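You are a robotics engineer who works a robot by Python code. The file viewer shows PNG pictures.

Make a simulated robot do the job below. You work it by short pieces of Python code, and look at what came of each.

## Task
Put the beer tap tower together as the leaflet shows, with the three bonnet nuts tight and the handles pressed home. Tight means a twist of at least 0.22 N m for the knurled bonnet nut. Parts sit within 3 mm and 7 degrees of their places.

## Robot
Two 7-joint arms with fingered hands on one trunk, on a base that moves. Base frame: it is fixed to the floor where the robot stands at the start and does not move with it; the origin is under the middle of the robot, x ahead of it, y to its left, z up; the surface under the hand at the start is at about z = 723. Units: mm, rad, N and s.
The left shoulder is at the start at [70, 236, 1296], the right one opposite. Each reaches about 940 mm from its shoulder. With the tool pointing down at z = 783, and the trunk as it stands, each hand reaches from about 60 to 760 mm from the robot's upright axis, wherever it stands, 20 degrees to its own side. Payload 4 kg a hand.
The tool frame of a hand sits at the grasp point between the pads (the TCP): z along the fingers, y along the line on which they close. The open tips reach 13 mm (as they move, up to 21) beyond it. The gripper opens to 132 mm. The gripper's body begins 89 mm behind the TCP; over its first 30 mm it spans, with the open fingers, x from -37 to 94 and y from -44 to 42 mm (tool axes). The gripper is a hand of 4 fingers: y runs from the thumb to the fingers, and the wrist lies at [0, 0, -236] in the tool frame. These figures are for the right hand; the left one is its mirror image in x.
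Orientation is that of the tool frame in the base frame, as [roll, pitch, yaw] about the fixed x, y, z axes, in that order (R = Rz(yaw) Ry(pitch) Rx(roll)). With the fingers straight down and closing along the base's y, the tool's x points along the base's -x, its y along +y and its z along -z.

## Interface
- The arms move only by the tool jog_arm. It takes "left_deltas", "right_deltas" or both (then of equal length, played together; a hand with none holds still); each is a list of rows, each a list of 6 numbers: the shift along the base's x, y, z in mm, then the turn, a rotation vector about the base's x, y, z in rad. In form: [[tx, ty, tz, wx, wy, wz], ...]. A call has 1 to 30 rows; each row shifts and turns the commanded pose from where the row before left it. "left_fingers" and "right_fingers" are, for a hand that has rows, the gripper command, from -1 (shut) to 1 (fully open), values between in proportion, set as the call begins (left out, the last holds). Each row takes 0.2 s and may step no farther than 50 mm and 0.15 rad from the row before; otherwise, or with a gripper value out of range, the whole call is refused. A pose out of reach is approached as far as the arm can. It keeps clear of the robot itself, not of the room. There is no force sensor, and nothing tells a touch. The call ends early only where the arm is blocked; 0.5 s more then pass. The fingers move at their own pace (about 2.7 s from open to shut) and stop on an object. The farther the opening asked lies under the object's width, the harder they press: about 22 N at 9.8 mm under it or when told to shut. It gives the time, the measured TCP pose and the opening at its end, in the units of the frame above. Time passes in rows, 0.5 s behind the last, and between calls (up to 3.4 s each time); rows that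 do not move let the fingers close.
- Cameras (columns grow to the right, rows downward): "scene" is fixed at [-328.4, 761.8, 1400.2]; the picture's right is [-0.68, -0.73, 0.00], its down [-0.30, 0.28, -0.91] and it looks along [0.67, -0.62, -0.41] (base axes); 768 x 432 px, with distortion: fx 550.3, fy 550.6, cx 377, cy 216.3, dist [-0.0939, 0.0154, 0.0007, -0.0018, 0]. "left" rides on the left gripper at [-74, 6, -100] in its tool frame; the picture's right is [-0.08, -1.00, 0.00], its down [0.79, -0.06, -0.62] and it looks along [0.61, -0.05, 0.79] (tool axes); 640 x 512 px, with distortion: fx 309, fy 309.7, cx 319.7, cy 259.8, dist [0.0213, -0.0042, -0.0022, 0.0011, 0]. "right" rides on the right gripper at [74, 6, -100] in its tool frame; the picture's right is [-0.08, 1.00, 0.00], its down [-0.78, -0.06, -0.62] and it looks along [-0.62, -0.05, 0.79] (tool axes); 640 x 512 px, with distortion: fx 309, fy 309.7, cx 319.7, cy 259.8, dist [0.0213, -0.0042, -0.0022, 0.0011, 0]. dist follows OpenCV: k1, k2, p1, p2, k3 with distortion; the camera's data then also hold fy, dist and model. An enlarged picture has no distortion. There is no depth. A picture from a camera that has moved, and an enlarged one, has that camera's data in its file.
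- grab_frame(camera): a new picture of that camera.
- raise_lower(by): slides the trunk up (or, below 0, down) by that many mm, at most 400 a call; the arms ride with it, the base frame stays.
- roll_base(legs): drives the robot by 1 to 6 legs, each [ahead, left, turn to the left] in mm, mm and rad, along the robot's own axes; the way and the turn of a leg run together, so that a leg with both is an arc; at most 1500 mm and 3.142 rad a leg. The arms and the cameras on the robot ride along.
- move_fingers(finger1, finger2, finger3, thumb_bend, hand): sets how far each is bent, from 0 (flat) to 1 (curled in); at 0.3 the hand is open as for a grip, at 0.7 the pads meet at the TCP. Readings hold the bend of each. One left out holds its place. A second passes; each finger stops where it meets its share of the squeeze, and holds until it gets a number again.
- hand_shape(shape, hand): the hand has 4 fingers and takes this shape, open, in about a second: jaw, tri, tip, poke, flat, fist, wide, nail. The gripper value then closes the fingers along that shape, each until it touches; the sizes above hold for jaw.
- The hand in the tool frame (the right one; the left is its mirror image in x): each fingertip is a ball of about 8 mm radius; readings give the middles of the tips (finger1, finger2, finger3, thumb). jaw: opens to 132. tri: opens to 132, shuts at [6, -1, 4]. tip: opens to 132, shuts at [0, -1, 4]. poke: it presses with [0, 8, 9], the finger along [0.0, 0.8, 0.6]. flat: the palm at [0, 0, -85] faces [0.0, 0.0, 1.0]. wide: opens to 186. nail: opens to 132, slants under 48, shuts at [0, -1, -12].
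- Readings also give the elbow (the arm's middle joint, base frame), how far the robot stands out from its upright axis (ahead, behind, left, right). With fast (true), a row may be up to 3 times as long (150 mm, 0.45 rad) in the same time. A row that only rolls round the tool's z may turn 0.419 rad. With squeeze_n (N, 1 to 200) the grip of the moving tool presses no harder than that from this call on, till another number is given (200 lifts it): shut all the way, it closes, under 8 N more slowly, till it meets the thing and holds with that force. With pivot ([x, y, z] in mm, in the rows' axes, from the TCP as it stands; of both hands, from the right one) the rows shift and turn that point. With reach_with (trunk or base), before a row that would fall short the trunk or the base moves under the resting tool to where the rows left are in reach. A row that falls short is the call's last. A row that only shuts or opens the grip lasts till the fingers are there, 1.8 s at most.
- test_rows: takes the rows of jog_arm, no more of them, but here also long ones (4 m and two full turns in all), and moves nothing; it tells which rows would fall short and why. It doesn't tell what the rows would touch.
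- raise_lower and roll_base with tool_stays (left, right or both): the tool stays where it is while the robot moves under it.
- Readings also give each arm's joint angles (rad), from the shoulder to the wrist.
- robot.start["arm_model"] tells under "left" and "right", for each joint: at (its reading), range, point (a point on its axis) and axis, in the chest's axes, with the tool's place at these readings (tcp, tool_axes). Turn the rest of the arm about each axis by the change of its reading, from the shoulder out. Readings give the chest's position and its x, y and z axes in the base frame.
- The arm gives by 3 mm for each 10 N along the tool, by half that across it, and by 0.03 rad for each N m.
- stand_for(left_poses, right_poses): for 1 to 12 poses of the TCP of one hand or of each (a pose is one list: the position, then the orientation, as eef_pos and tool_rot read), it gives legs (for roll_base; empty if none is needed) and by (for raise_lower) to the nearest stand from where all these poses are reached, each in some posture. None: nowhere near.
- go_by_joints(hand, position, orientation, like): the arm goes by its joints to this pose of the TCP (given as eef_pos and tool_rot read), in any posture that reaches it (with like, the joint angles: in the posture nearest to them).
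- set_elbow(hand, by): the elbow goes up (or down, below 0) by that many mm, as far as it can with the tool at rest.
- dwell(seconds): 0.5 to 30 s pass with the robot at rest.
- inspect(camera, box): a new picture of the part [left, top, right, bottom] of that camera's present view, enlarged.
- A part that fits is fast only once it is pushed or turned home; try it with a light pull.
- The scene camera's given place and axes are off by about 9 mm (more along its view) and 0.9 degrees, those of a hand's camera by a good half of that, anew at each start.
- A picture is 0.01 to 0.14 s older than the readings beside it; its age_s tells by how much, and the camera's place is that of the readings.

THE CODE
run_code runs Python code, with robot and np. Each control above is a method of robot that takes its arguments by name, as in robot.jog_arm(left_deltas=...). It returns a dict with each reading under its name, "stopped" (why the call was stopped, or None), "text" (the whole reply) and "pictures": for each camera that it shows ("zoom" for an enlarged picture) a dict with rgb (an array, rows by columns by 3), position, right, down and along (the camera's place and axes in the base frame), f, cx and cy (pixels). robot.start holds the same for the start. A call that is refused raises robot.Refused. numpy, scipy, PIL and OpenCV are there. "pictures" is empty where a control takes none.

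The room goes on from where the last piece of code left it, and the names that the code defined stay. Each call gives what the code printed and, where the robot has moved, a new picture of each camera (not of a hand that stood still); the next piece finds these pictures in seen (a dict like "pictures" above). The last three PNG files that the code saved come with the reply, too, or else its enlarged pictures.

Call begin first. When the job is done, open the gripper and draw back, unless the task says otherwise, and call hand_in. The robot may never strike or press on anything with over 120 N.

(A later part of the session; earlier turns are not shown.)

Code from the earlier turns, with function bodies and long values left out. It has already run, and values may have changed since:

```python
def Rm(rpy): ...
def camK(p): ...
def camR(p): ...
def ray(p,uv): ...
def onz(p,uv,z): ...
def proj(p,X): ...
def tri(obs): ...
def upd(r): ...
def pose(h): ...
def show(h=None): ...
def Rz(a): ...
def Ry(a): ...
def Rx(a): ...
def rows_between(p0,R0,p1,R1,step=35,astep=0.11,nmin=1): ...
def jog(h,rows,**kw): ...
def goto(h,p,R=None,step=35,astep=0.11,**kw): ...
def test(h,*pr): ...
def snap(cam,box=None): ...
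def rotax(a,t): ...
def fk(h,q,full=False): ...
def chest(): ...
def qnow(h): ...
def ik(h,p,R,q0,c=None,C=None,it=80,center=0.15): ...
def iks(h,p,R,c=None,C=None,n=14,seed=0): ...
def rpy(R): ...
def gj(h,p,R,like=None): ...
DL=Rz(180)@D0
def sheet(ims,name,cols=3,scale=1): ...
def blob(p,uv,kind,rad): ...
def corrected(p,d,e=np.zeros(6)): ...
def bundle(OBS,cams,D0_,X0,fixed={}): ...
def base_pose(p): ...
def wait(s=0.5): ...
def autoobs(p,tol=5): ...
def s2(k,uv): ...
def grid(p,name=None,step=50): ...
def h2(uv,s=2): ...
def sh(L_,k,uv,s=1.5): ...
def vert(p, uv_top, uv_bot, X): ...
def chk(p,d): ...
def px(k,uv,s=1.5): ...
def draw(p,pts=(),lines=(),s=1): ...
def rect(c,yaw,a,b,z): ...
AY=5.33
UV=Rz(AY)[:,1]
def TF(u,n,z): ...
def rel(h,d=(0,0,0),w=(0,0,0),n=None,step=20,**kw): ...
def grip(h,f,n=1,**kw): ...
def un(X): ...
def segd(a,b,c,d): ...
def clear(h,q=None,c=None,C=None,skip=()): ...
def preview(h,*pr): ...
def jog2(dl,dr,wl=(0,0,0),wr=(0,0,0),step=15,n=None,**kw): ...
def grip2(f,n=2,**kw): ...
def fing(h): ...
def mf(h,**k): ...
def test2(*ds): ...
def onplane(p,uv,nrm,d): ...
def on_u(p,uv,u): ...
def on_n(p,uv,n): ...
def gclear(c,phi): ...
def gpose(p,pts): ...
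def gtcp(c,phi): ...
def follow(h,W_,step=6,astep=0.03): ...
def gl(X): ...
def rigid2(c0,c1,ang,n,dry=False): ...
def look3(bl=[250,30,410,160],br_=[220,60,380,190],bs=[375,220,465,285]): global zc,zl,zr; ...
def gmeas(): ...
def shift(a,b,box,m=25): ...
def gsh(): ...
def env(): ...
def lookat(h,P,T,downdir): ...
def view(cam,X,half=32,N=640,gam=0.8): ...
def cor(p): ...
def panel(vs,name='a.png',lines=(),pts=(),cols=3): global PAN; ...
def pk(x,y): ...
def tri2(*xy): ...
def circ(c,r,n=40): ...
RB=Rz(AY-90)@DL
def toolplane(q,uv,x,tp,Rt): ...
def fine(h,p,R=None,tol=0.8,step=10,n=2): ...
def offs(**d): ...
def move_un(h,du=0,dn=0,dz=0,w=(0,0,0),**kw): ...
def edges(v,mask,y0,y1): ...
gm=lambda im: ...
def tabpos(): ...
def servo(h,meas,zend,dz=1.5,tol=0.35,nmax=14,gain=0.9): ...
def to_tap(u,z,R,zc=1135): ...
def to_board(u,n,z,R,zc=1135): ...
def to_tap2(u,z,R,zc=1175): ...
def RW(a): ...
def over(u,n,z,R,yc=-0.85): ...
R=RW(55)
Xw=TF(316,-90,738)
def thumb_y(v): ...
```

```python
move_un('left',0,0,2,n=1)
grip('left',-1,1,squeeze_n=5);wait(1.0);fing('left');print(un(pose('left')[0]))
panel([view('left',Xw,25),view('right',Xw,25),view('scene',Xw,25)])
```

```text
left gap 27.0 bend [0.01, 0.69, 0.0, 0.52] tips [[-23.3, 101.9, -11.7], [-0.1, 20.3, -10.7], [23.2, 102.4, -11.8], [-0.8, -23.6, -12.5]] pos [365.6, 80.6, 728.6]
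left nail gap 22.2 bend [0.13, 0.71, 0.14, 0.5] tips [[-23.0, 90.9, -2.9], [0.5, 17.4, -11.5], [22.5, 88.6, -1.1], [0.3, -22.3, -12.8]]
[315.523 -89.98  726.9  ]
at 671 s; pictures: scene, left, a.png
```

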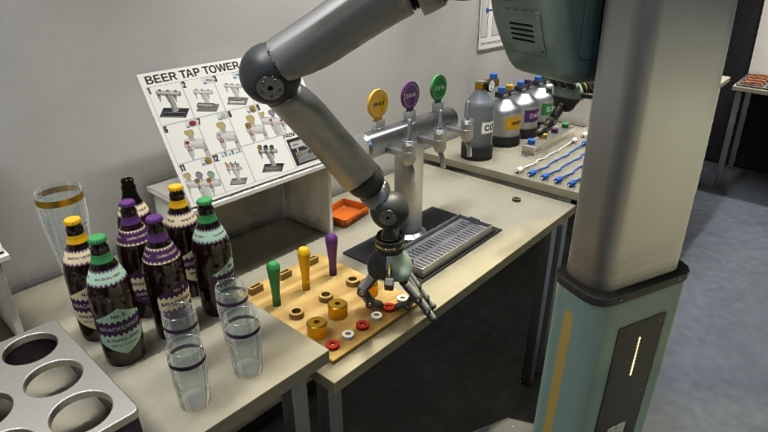

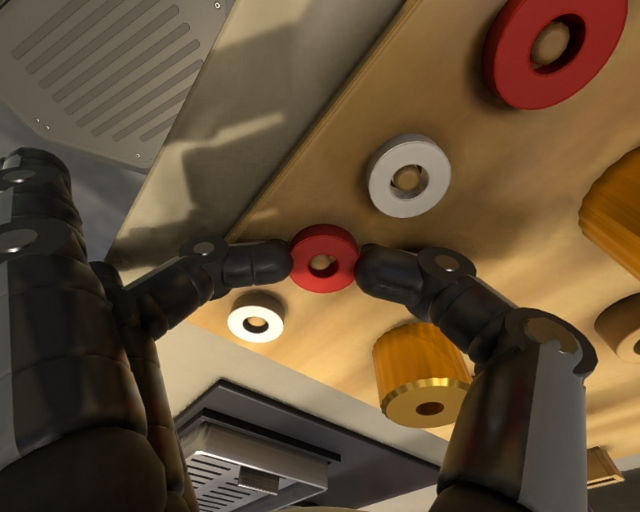

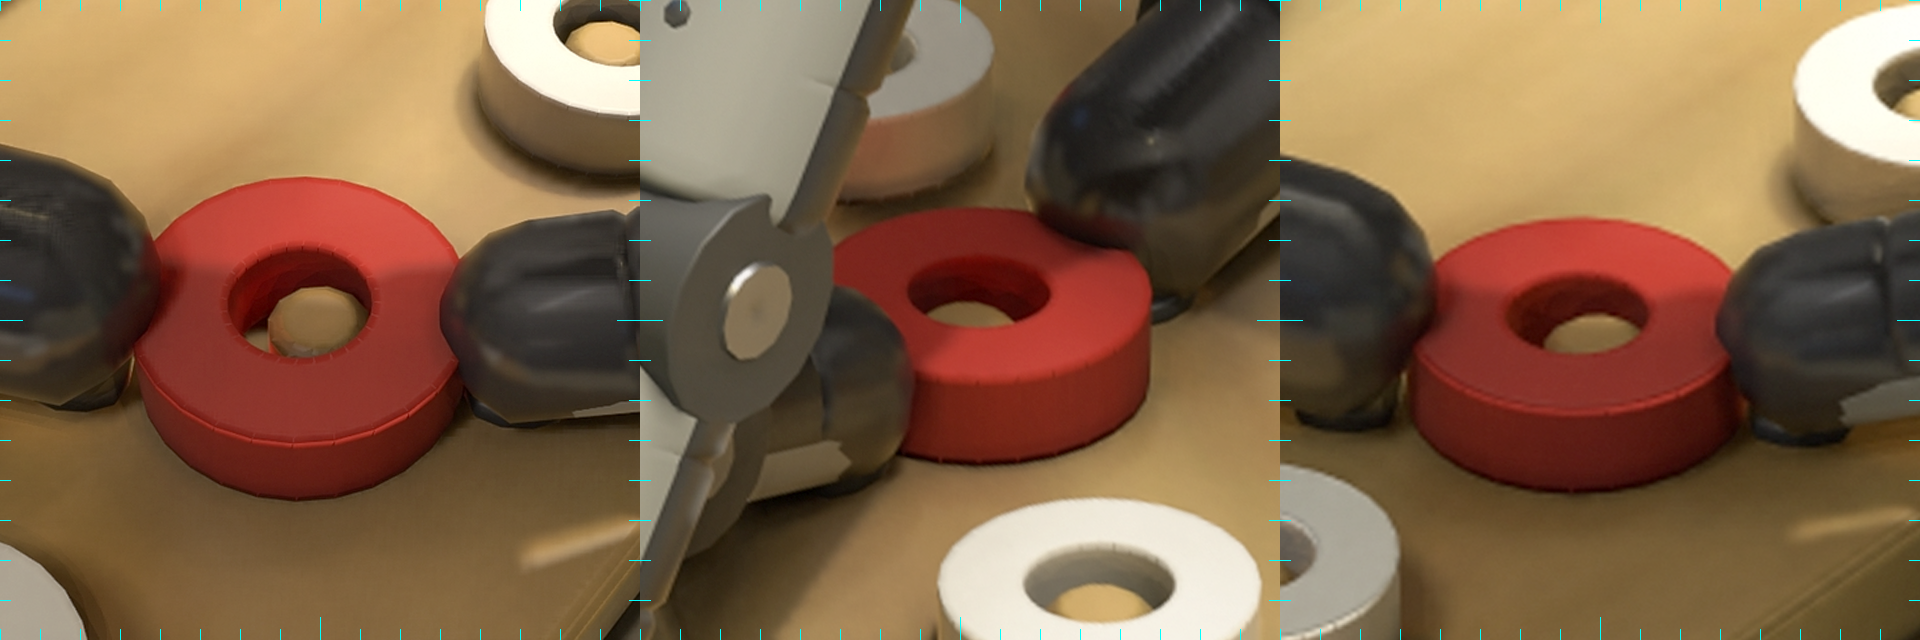

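```python
move_un('left',0,0,24,n=3);wait();fing('left');print(un(pose('left')[0]))
Xw2=TF(316,-90,760)
panel([view('left',Xw2,25),view('right',Xw2,25),view('scene',Xw2,25)])
```

```text
left nail gap 21.3 bend [0.21, 0.71, 0.15, 0.5] tips [[-22.4, 82.5, 2.2], [0.5, 17.4, -11.5], [23.3, 86.5, 0.0], [0.3, -22.3, -12.8]]
[315.46  -90.387 750.   ]
at 673 s; pictures: scene, left, a.png
```

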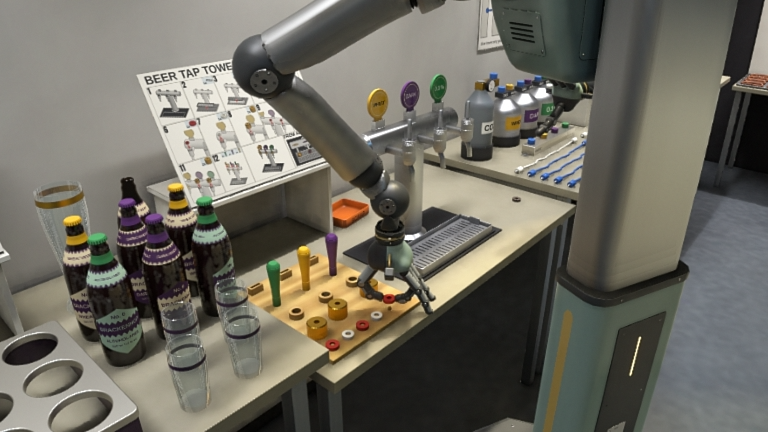

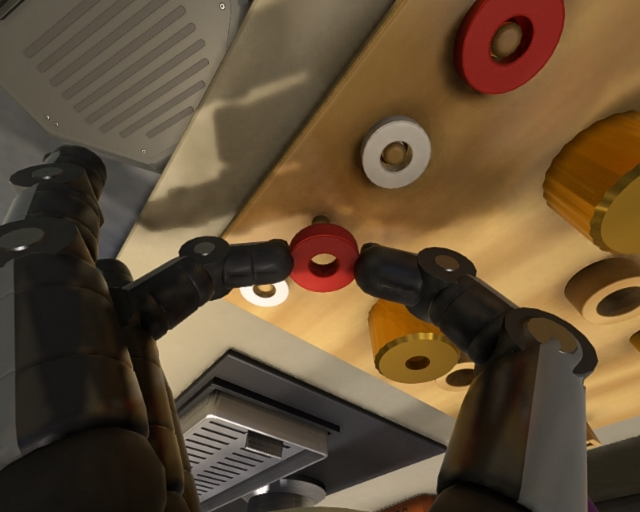

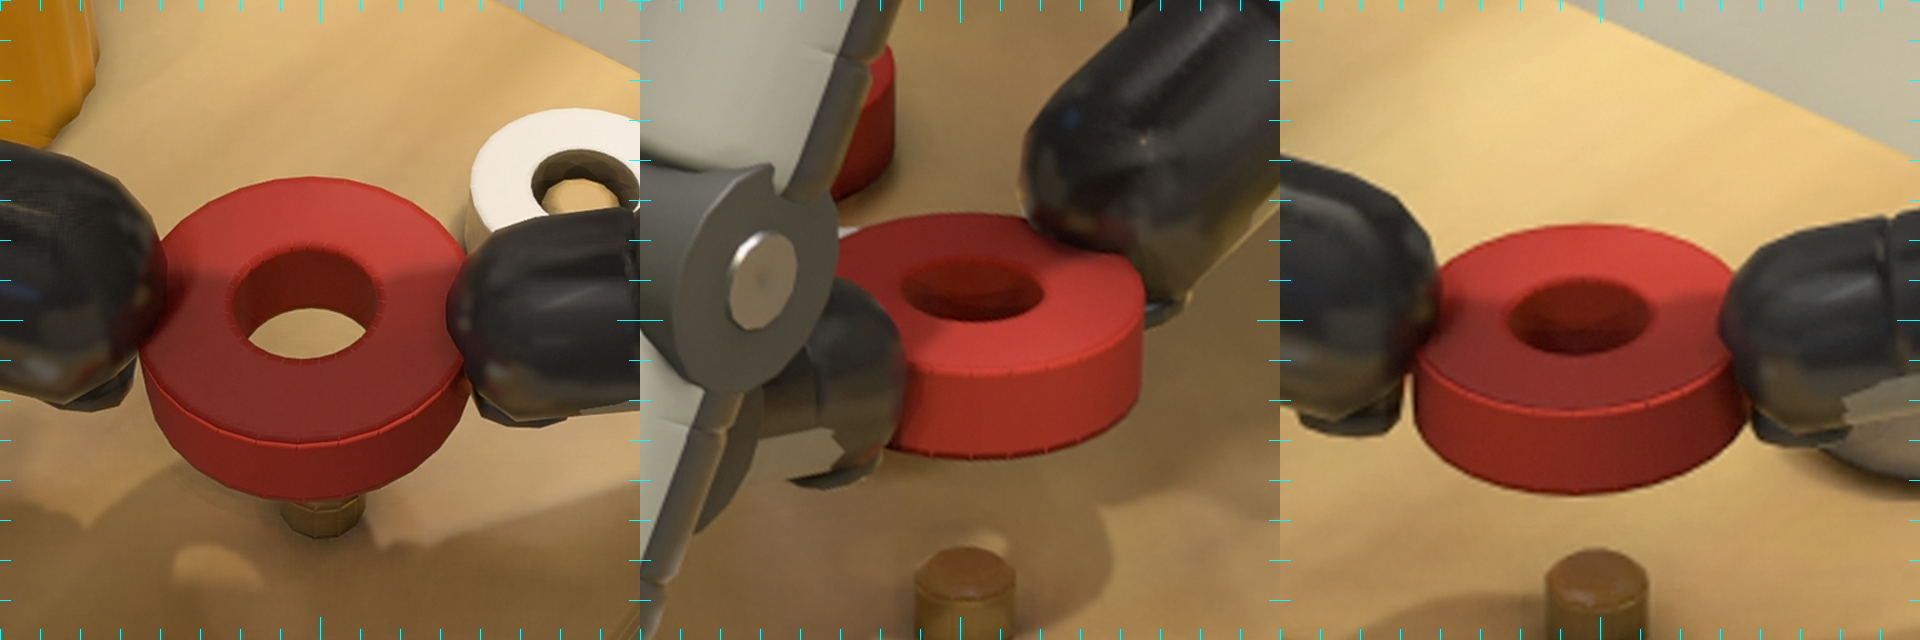

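```python
def to_tap3(u,z,R,zc=1135,yc=-2.3,step=20):
    R0=pose('left')[1];u0,n0,z0=un(pose('left')[0])
    w=[(TF(u0,n0,max(z0,830)),R0),(TF(330,20,940),R),(TF(325,60,zc-20),R),(TF(230,35,zc),R),(over(u,21,zc,R,yc),R),(over(u,21,z,R,yc),R)]
    ok=preview('left',*w)
    if ok: follow('left',w,step=step,astep=0.08)
    wait();fing('left');print(un(pose('left')[0]));return ok
to_tap3(120,1092,RB)
X=TF(120,21,1090)
panel([view('left',X,25),view('right',X,25),view('scene',X,25)])
```

```text
left preview worst (54, 'palm', 'badgeL') q [ 1.96   0.57  -2.118  2.245 -1.115  0.059  0.438] ok
err [ 0.928 -0.518  0.9  ]
left nail gap 21.2 bend [0.21, 0.71, 0.15, 0.5] tips [[-22.4, 82.5, 2.2], [0.5, 17.4, -11.5], [23.3, 86.5, 0.0], [0.3, -22.3, -12.8]]
[ 119.697   19.604 1093.4  ]
at 681 s; pictures: scene, left, a.png
```

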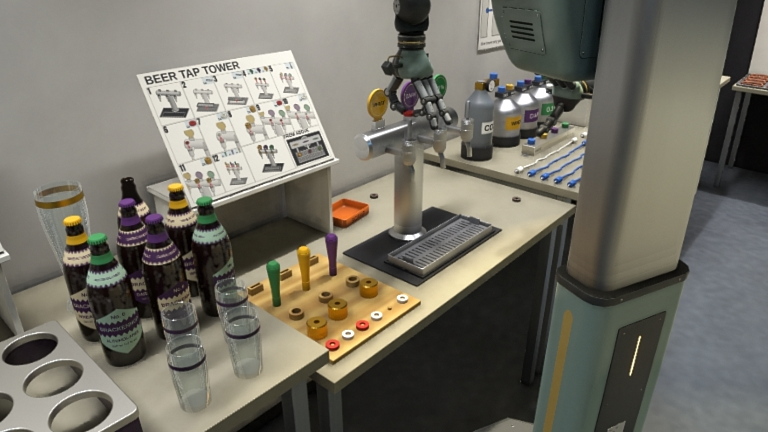

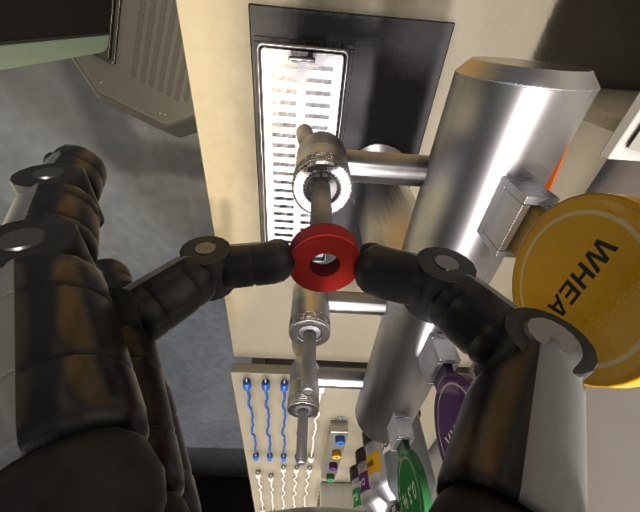

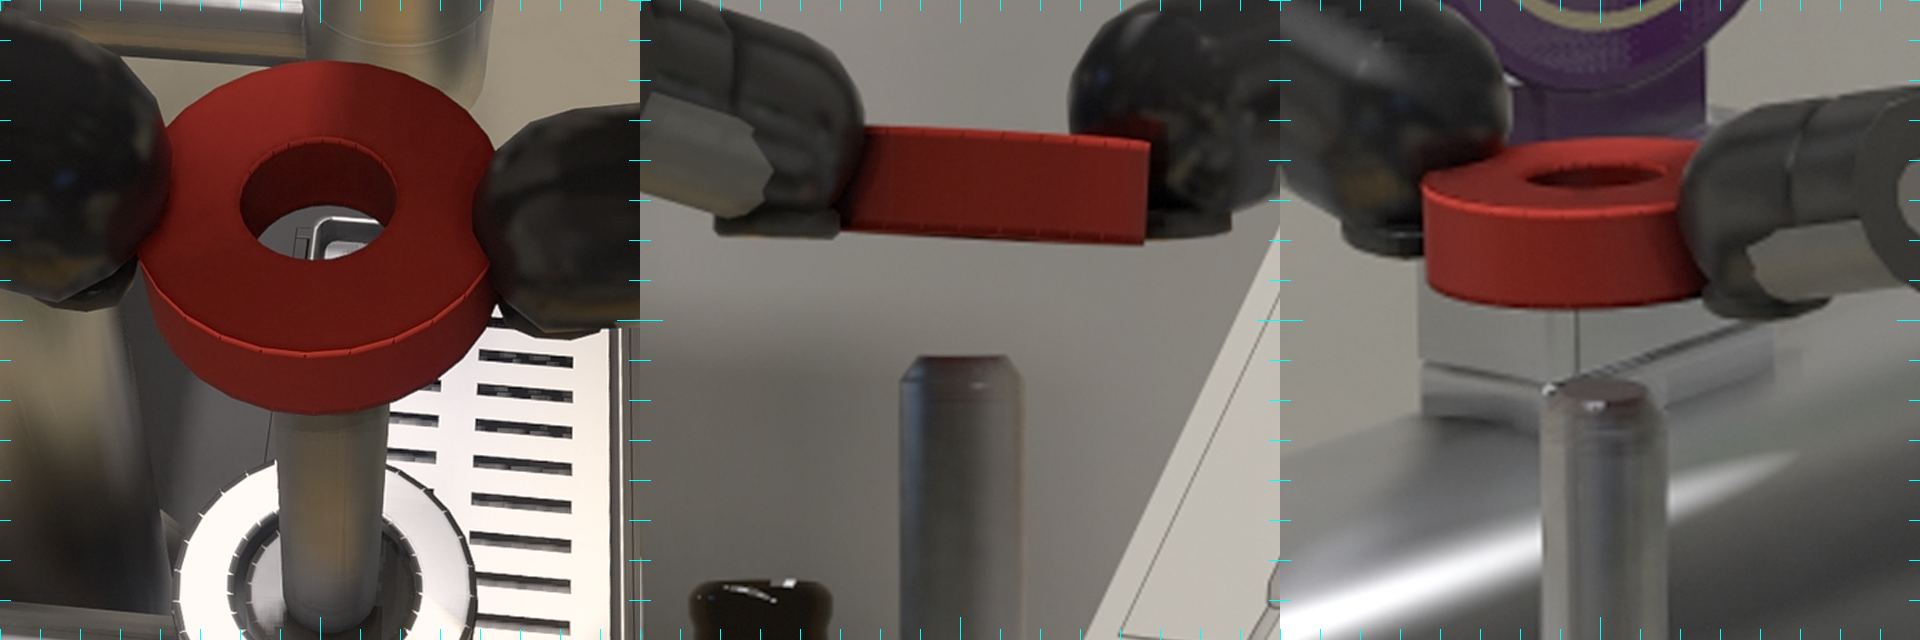

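```python
s=offs(left=-9,right=9,scene=-5)
move_un('left',-s[0],-s[1]+0.3,-7,w=-2.2*UV,n=6);wait();print(un(pose('left')[0]))
panel([view('left',X,25),view('right',X,25),view('scene',X,25),view('right',TF(120,70,1110),90),view('scene',TF(120,70,1110),90)])
```

```text
offset u,n [-0.231  0.702] res [ 0.028  0.016 -0.018]
[ 120.468   18.872 1086.4  ]
at 683 s; pictures: scene, left, a.png
```

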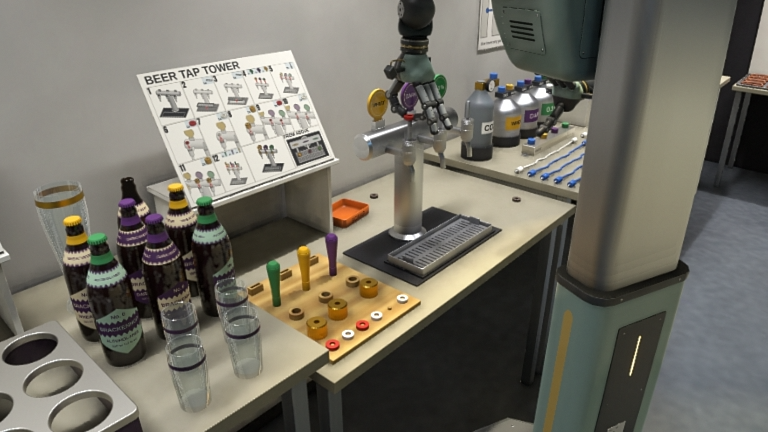

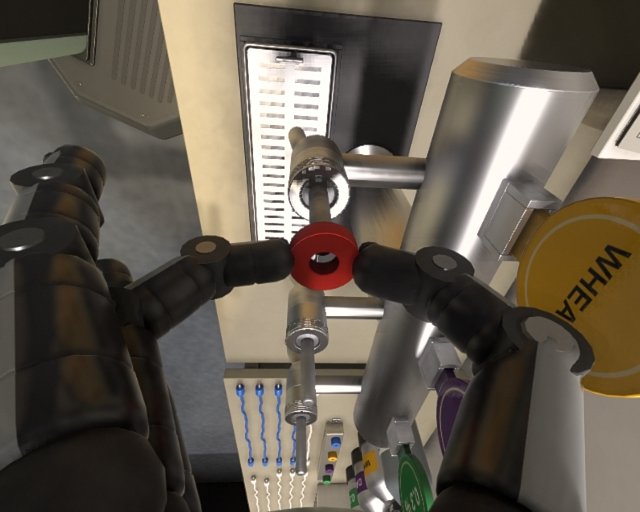

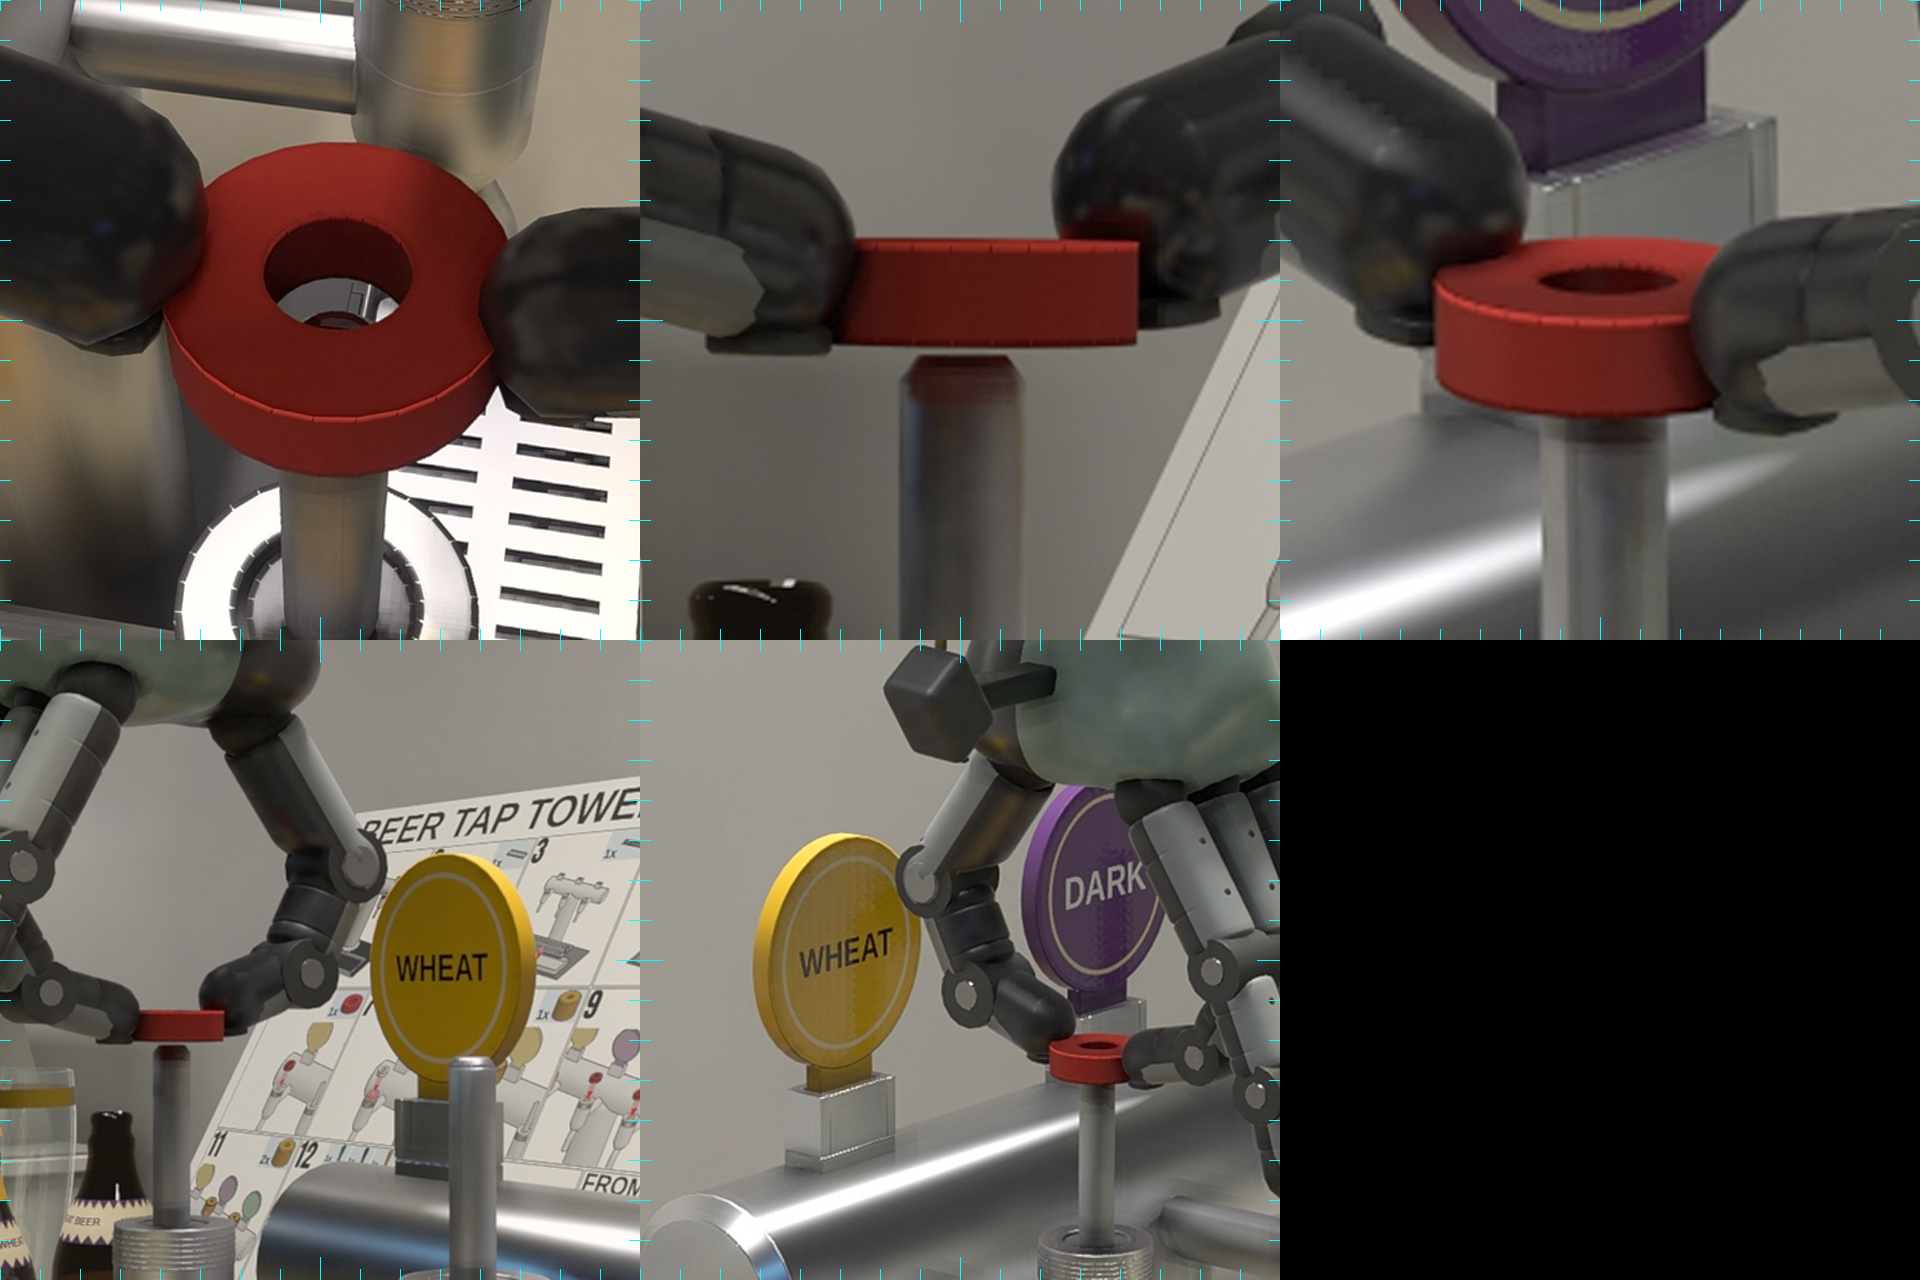

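```python
s=offs(left=4,right=3,scene=3.5)
move_un('left',-s[0],-s[1],-2,n=2);move_un('left',0,0,-8,n=6);wait();print(un(pose('left')[0]));fing('left')
X=TF(120,21,1082)
panel([view('left',X,25),view('right',X,25),view('scene',X,25)])
```

```text
offset u,n [-0.474 -0.096] res [-0.135 -0.068  0.095]
[ 120.113   19.442 1076.1  ]
left nail gap 19.7 bend [0.21, 0.7, 0.15, 0.51] tips [[-22.4, 82.5, 2.2], [0.3, 16.7, -11.1], [23.3, 86.5, 0.0], [0.3, -22.3, -12.8]]
at 686 s; pictures: scene, left, a.png
```

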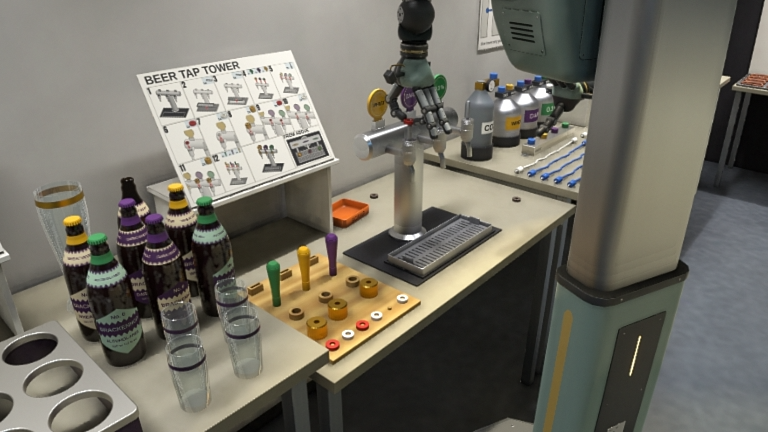

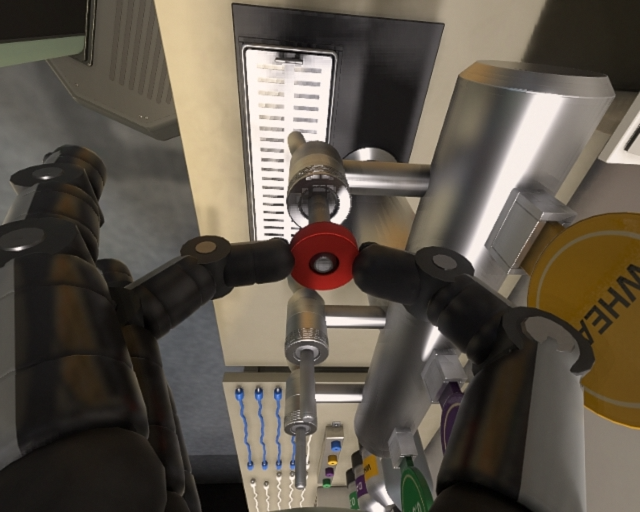

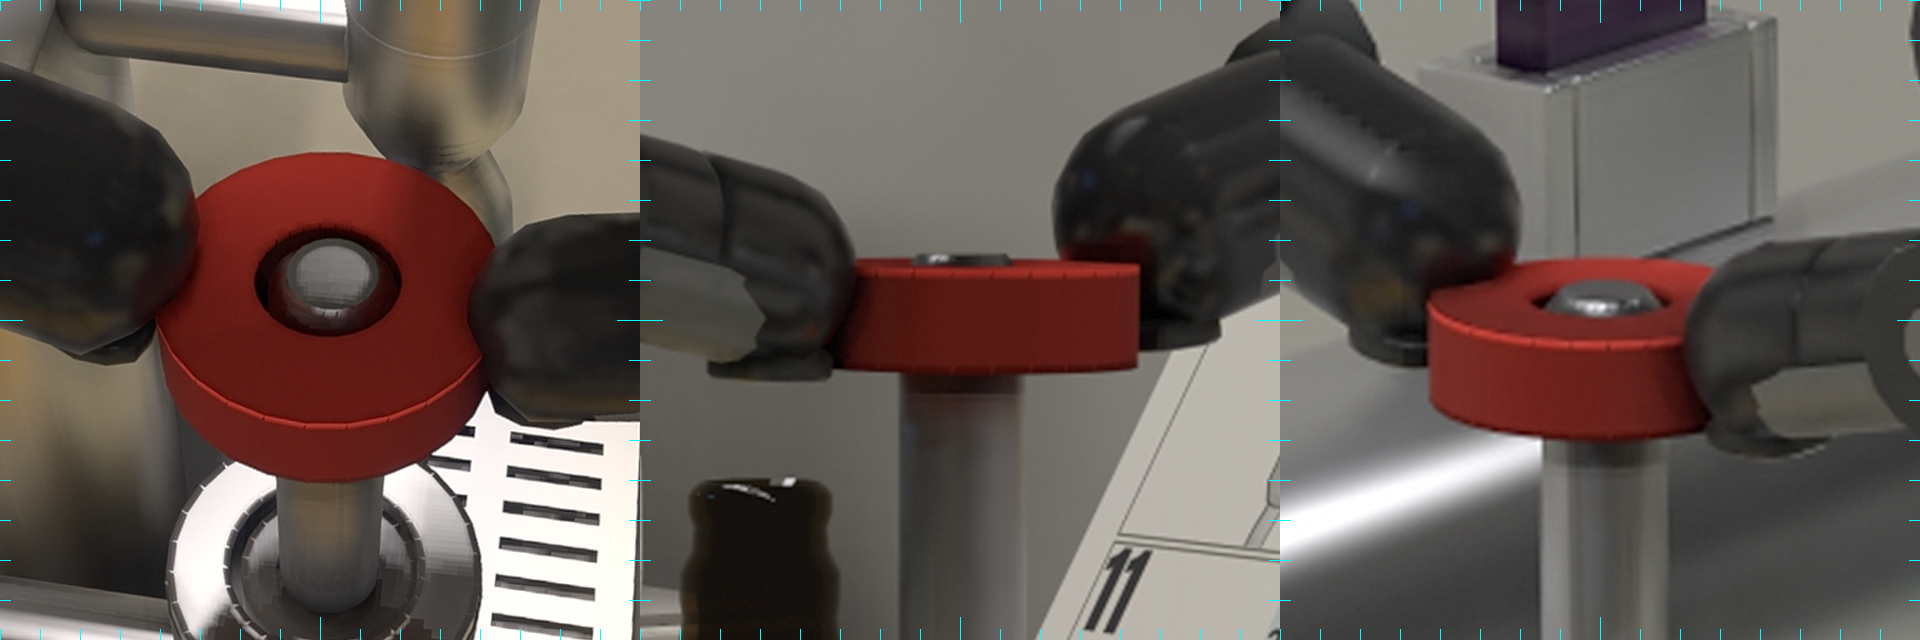

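```python
move_un('left',0,-0.2,-37,n=18);wait();print(un(pose('left')[0]));fing('left')
X=TF(120,21,1048)
panel([view('left',X,25),view('right',X,25),view('scene',X,25)])
```

```text
[ 121.535   19.273 1039.8  ]
left nail gap 19.7 bend [0.21, 0.7, 0.15, 0.51] tips [[-22.4, 82.5, 2.2], [0.3, 16.7, -11.1], [23.3, 86.5, 0.0], [0.3, -22.3, -12.8]]
at 691 s; pictures: scene, left, a.png
```

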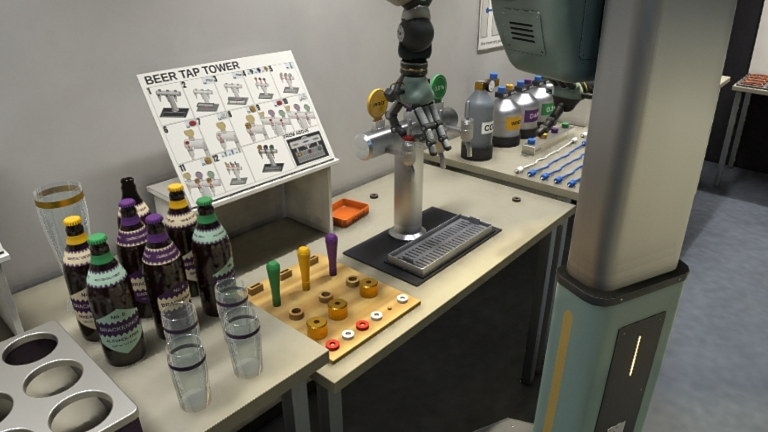

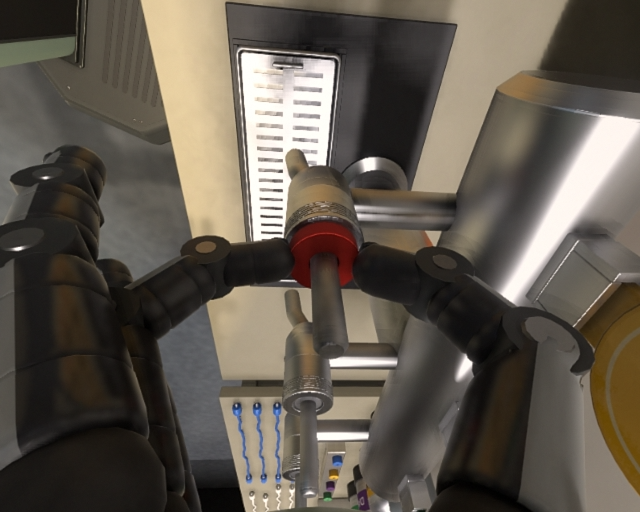

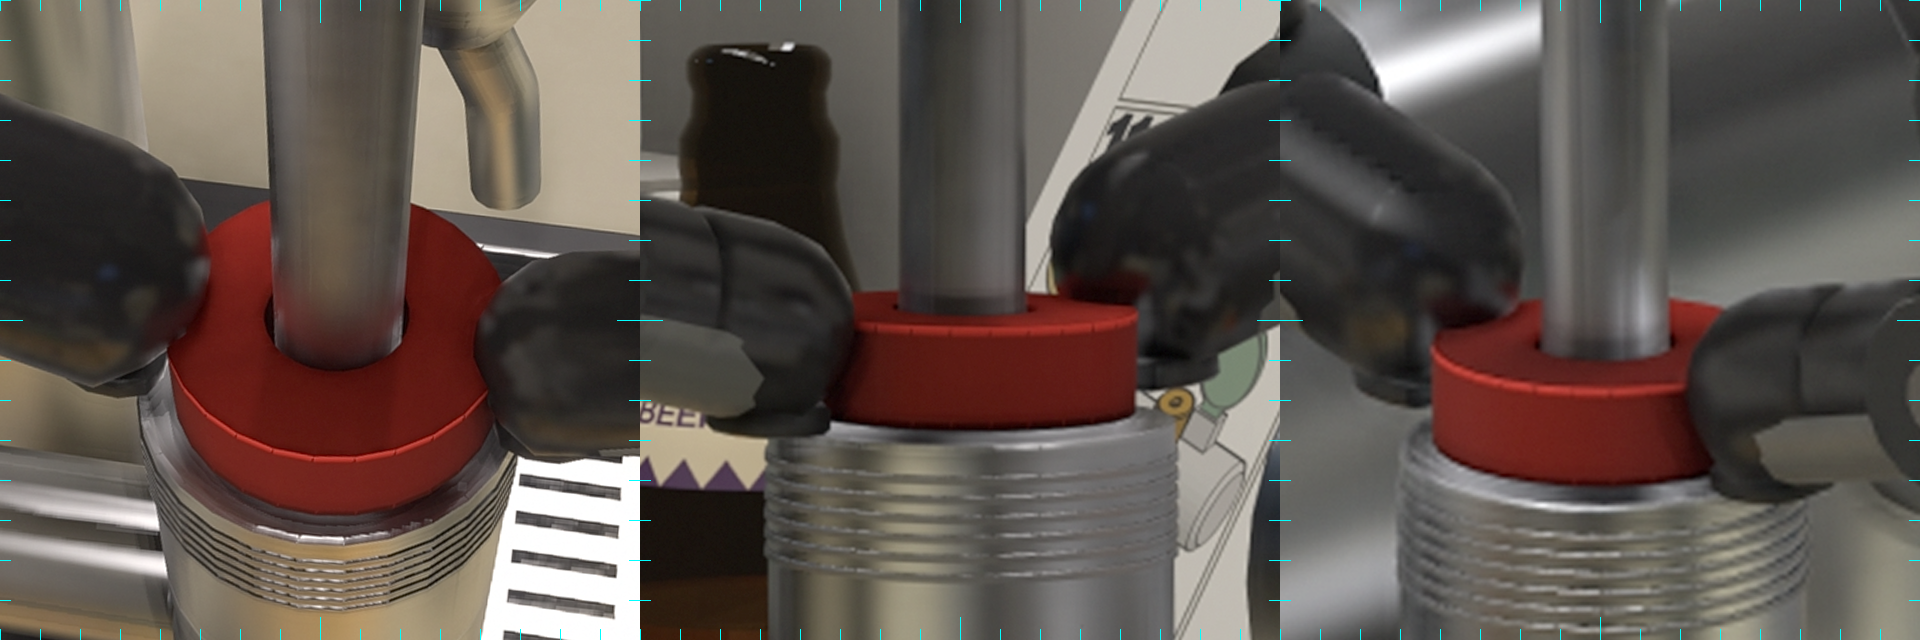

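```python
move_un('left',0,0,-0.8,n=1)
grip('left',-0.47,4)
move_un('left',0,0,80,n=6);wait()
v1=[view('right',X,25),view('scene',X,25)]
R=RW(125)
def to_board2(p,R,zc=1135):
    u0,n0,z0=un(pose('left')[0]);R0=pose('left')[1];u,n,z=un(p)
    w=[(TF(u0,n0,max(zc,z0)),R0),(TF(230,35,zc),R0),(TF(325,60,zc-20),R0),(TF(330,20,940),R0),(TF(u,n,max(z,850)),R),(TF(u,n,z),R)]
    ok=preview('left',*w)
    if ok: follow('left',w,step=30,astep=0.1)
    wait();print(un(pose('left')[0]));return ok
to_board2(over(272.8,-90,765,R),R)
Xw=TF(272.8,-90,738)
panel(v1+[view('left',Xw,25)])
```

```text
left gap 34.9 bend [0.02, 0.64, 0.01, 0.46] tips [[-22.8, 102.8, -11.7], [-0.5, 25.3, -11.1], [23.2, 103.6, -12.2], [0.1, -27.9, -11.8]] pos [491.0, -103.8, 1039.9]
left preview worst (79, 'palm', 'badgeL') q [ 0.764  0.899 -1.947  1.89  -0.628 -0.736 -1.06 ] ok
err [ 0.09   2.119 -0.9  ]
[275.507 -90.599 764.6  ]
at 701 s; pictures: scene, left, a.png
```

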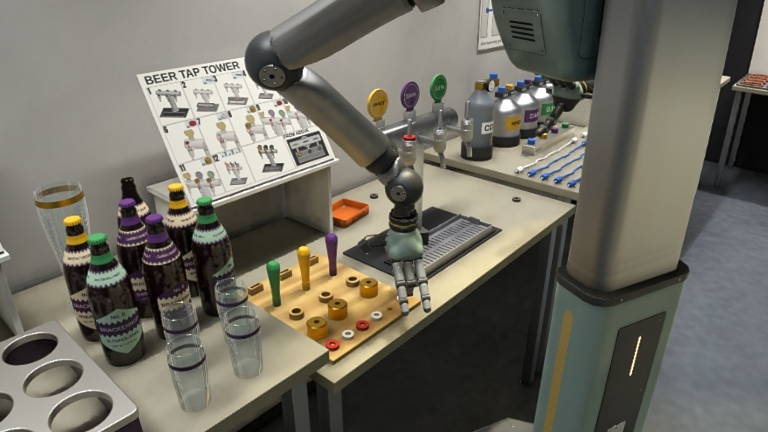

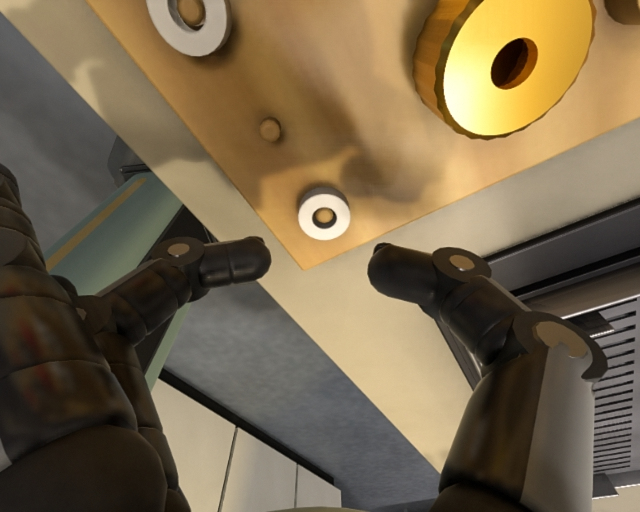

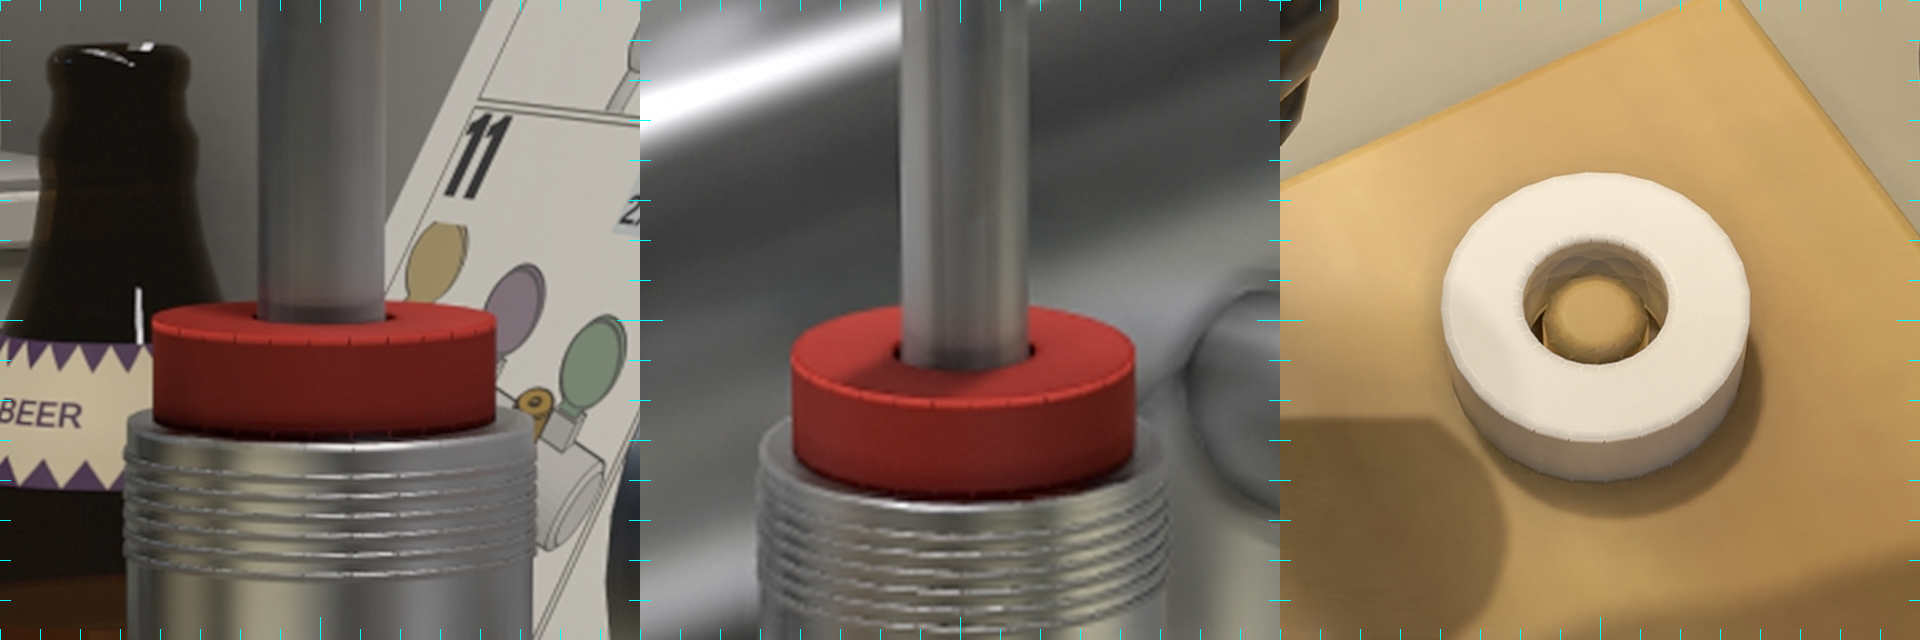

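```python
fine('left',over(272.8,-90,734.5,R),R)
def in_tool(cam_px,z):
    pass
def wpos(Xw,zt=739):
    # centre of washer top (by its hole / outline) from the left camera, relative to tool
    v=view('left',Xw,25); return v
panel([view('left',Xw,30),view('right',Xw,30),view('scene',Xw,30)])
```

```text
left err [-1.01  -2.081 -1.9  ] [ 0.123  0.101 -0.021]
left at [272.608 -89.665 734.2  ]
at 704 s; pictures: scene, left, a.png
```

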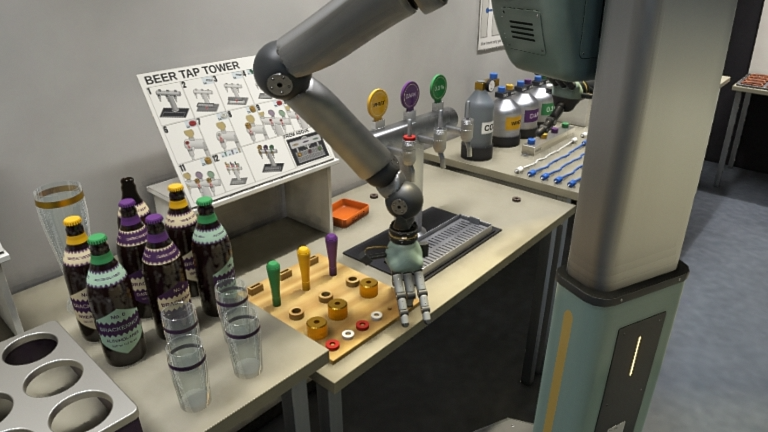

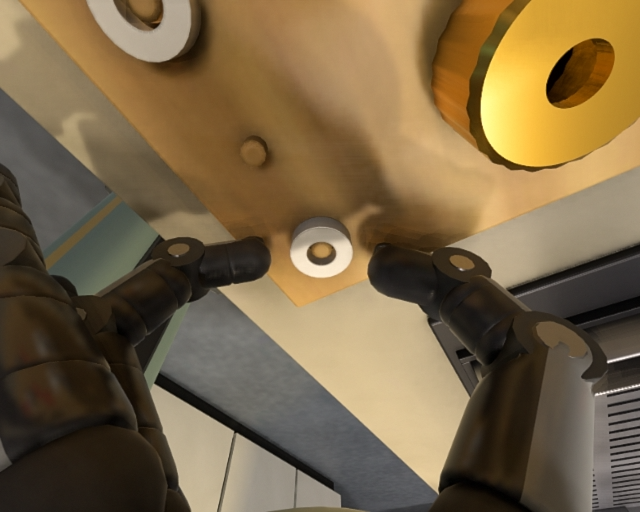

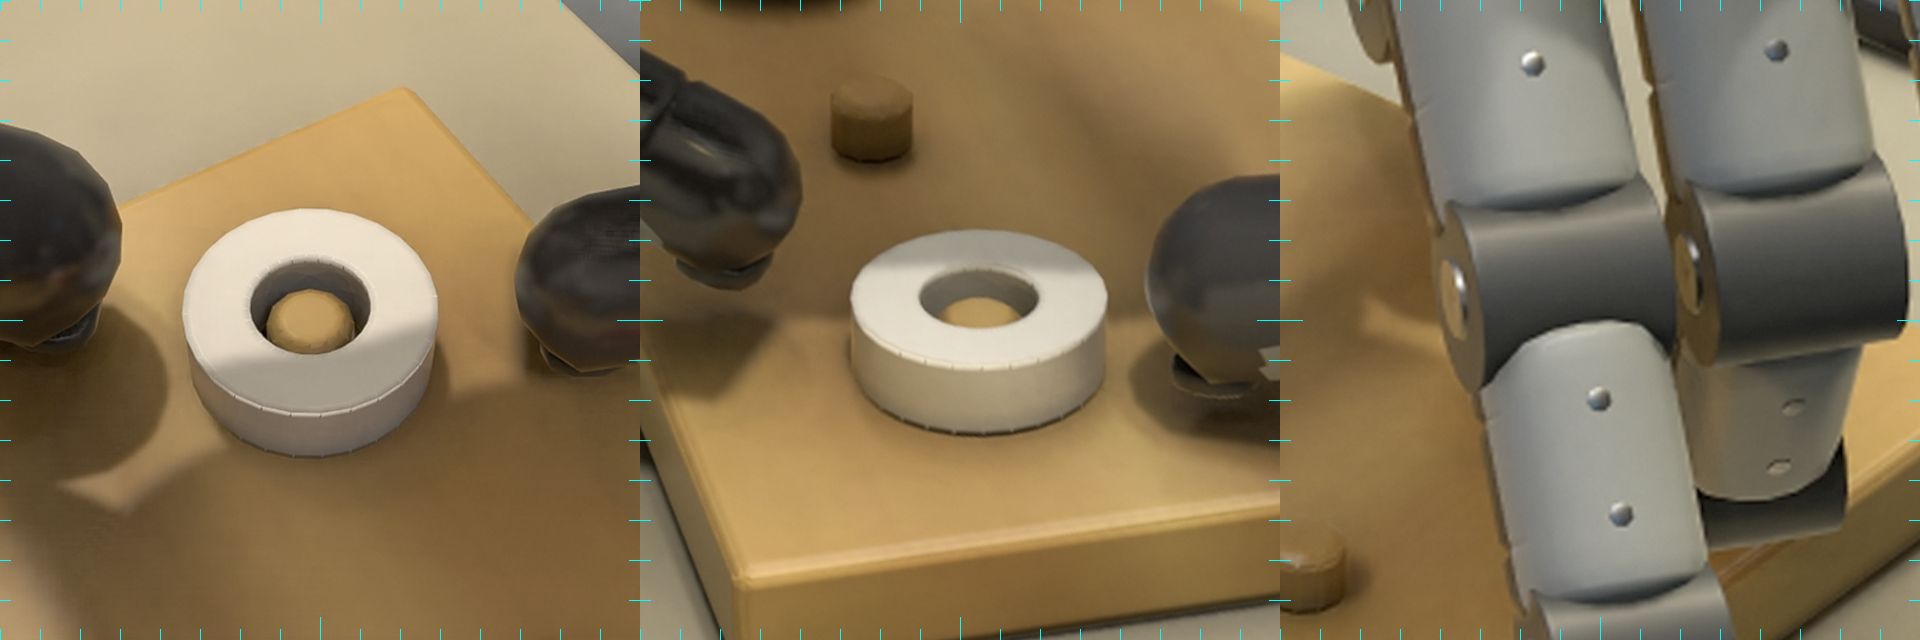

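```python
def pick_w(dz):
    move_un('left',0,0,dz,n=5);wait(0.4);print('down',un(pose('left')[0]))
    grip('left',-1,1,squeeze_n=5);wait(1.0);fing('left');print(un(pose('left')[0]))
    move_un('left',0,0,24,n=3);wait();fing('left');print(un(pose('left')[0]))
    X_=pose('left')[0]+[0,0,8]
    panel([view('left',X_,25),view('right',X_,25),view('scene',X_,25)])
pick_w(-6.3)
```

```text
Traceback (most recent call last):
  File "code132", line 7, in <module>
    pick_w(-6.3)
    ~~~~~~^^^^^^
  File "code132", line 2, in pick_w
    move_un('left',0,0,dz,n=5);wait(0.4);print('down',un(pose('left')[0]))
                               ~~~~^^^^^
  File "code15", line 16, in wait
    def wait(s=0.5): return upd(robot.dwell(seconds=s))
                                ~~~~~~~~~~~^^^^^^^^^^^
Refused: 0.4 is not a number from 0.5 to 30
at 705 s; pictures: scene, left
```

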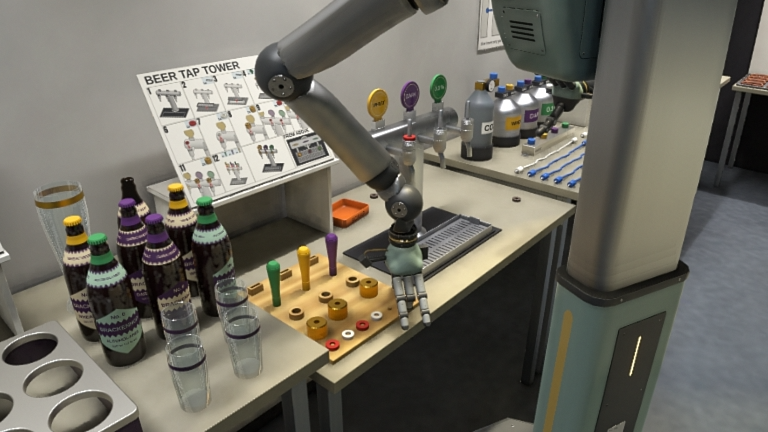

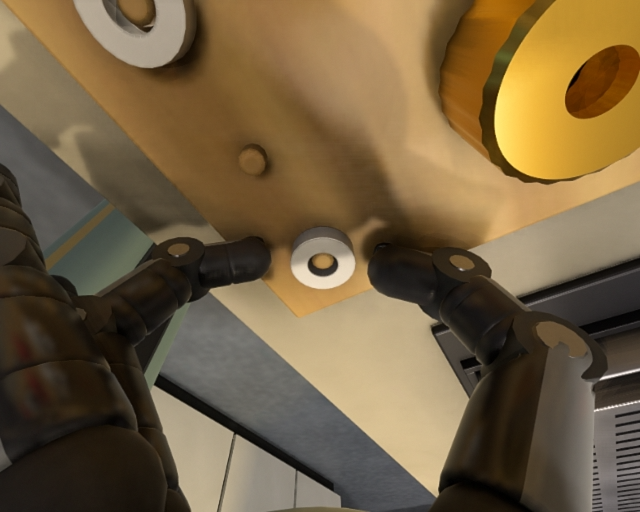

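```python
def pick_w(dz):
    if dz: move_un('left',0,0,dz,n=5)
    wait();print('down',un(pose('left')[0]))
    grip('left',-1,1,squeeze_n=5);wait(1.0);fing('left');print(un(pose('left')[0]))
    move_un('left',0,0,24,n=3);wait();fing('left');print(un(pose('left')[0]))
    X_=pose('left')[0]+[0,0,8]
    panel([view('left',X_,25),view('right',X_,25),view('scene',X_,25)])
pick_w(0)
```

```text
down [274.484 -90.394 728.5  ]
left gap 25.2 bend [0.01, 0.69, 0.01, 0.52] tips [[-22.8, 102.8, -11.7], [-0.1, 18.2, -10.9], [23.2, 103.6, -12.2], [0.5, -22.5, -11.7]] pos [367.5, 38.2, 728.5]
left nail gap 18.1 bend [0.13, 0.71, 0.15, 0.52] tips [[-23.2, 91.2, -3.0], [0.4, 15.3, -11.0], [23.6, 88.7, -2.4], [-0.1, -21.3, -13.5]]
[274.611 -90.683 728.4  ]
left nail gap 18.0 bend [0.22, 0.71, 0.22, 0.52] tips [[-23.1, 82.4, 1.3], [0.4, 15.3, -11.0], [23.2, 81.9, 2.1], [-0.1, -21.3, -13.5]]
[273.55  -90.079 753.2  ]
at 709 s; pictures: scene, left, a.png
```

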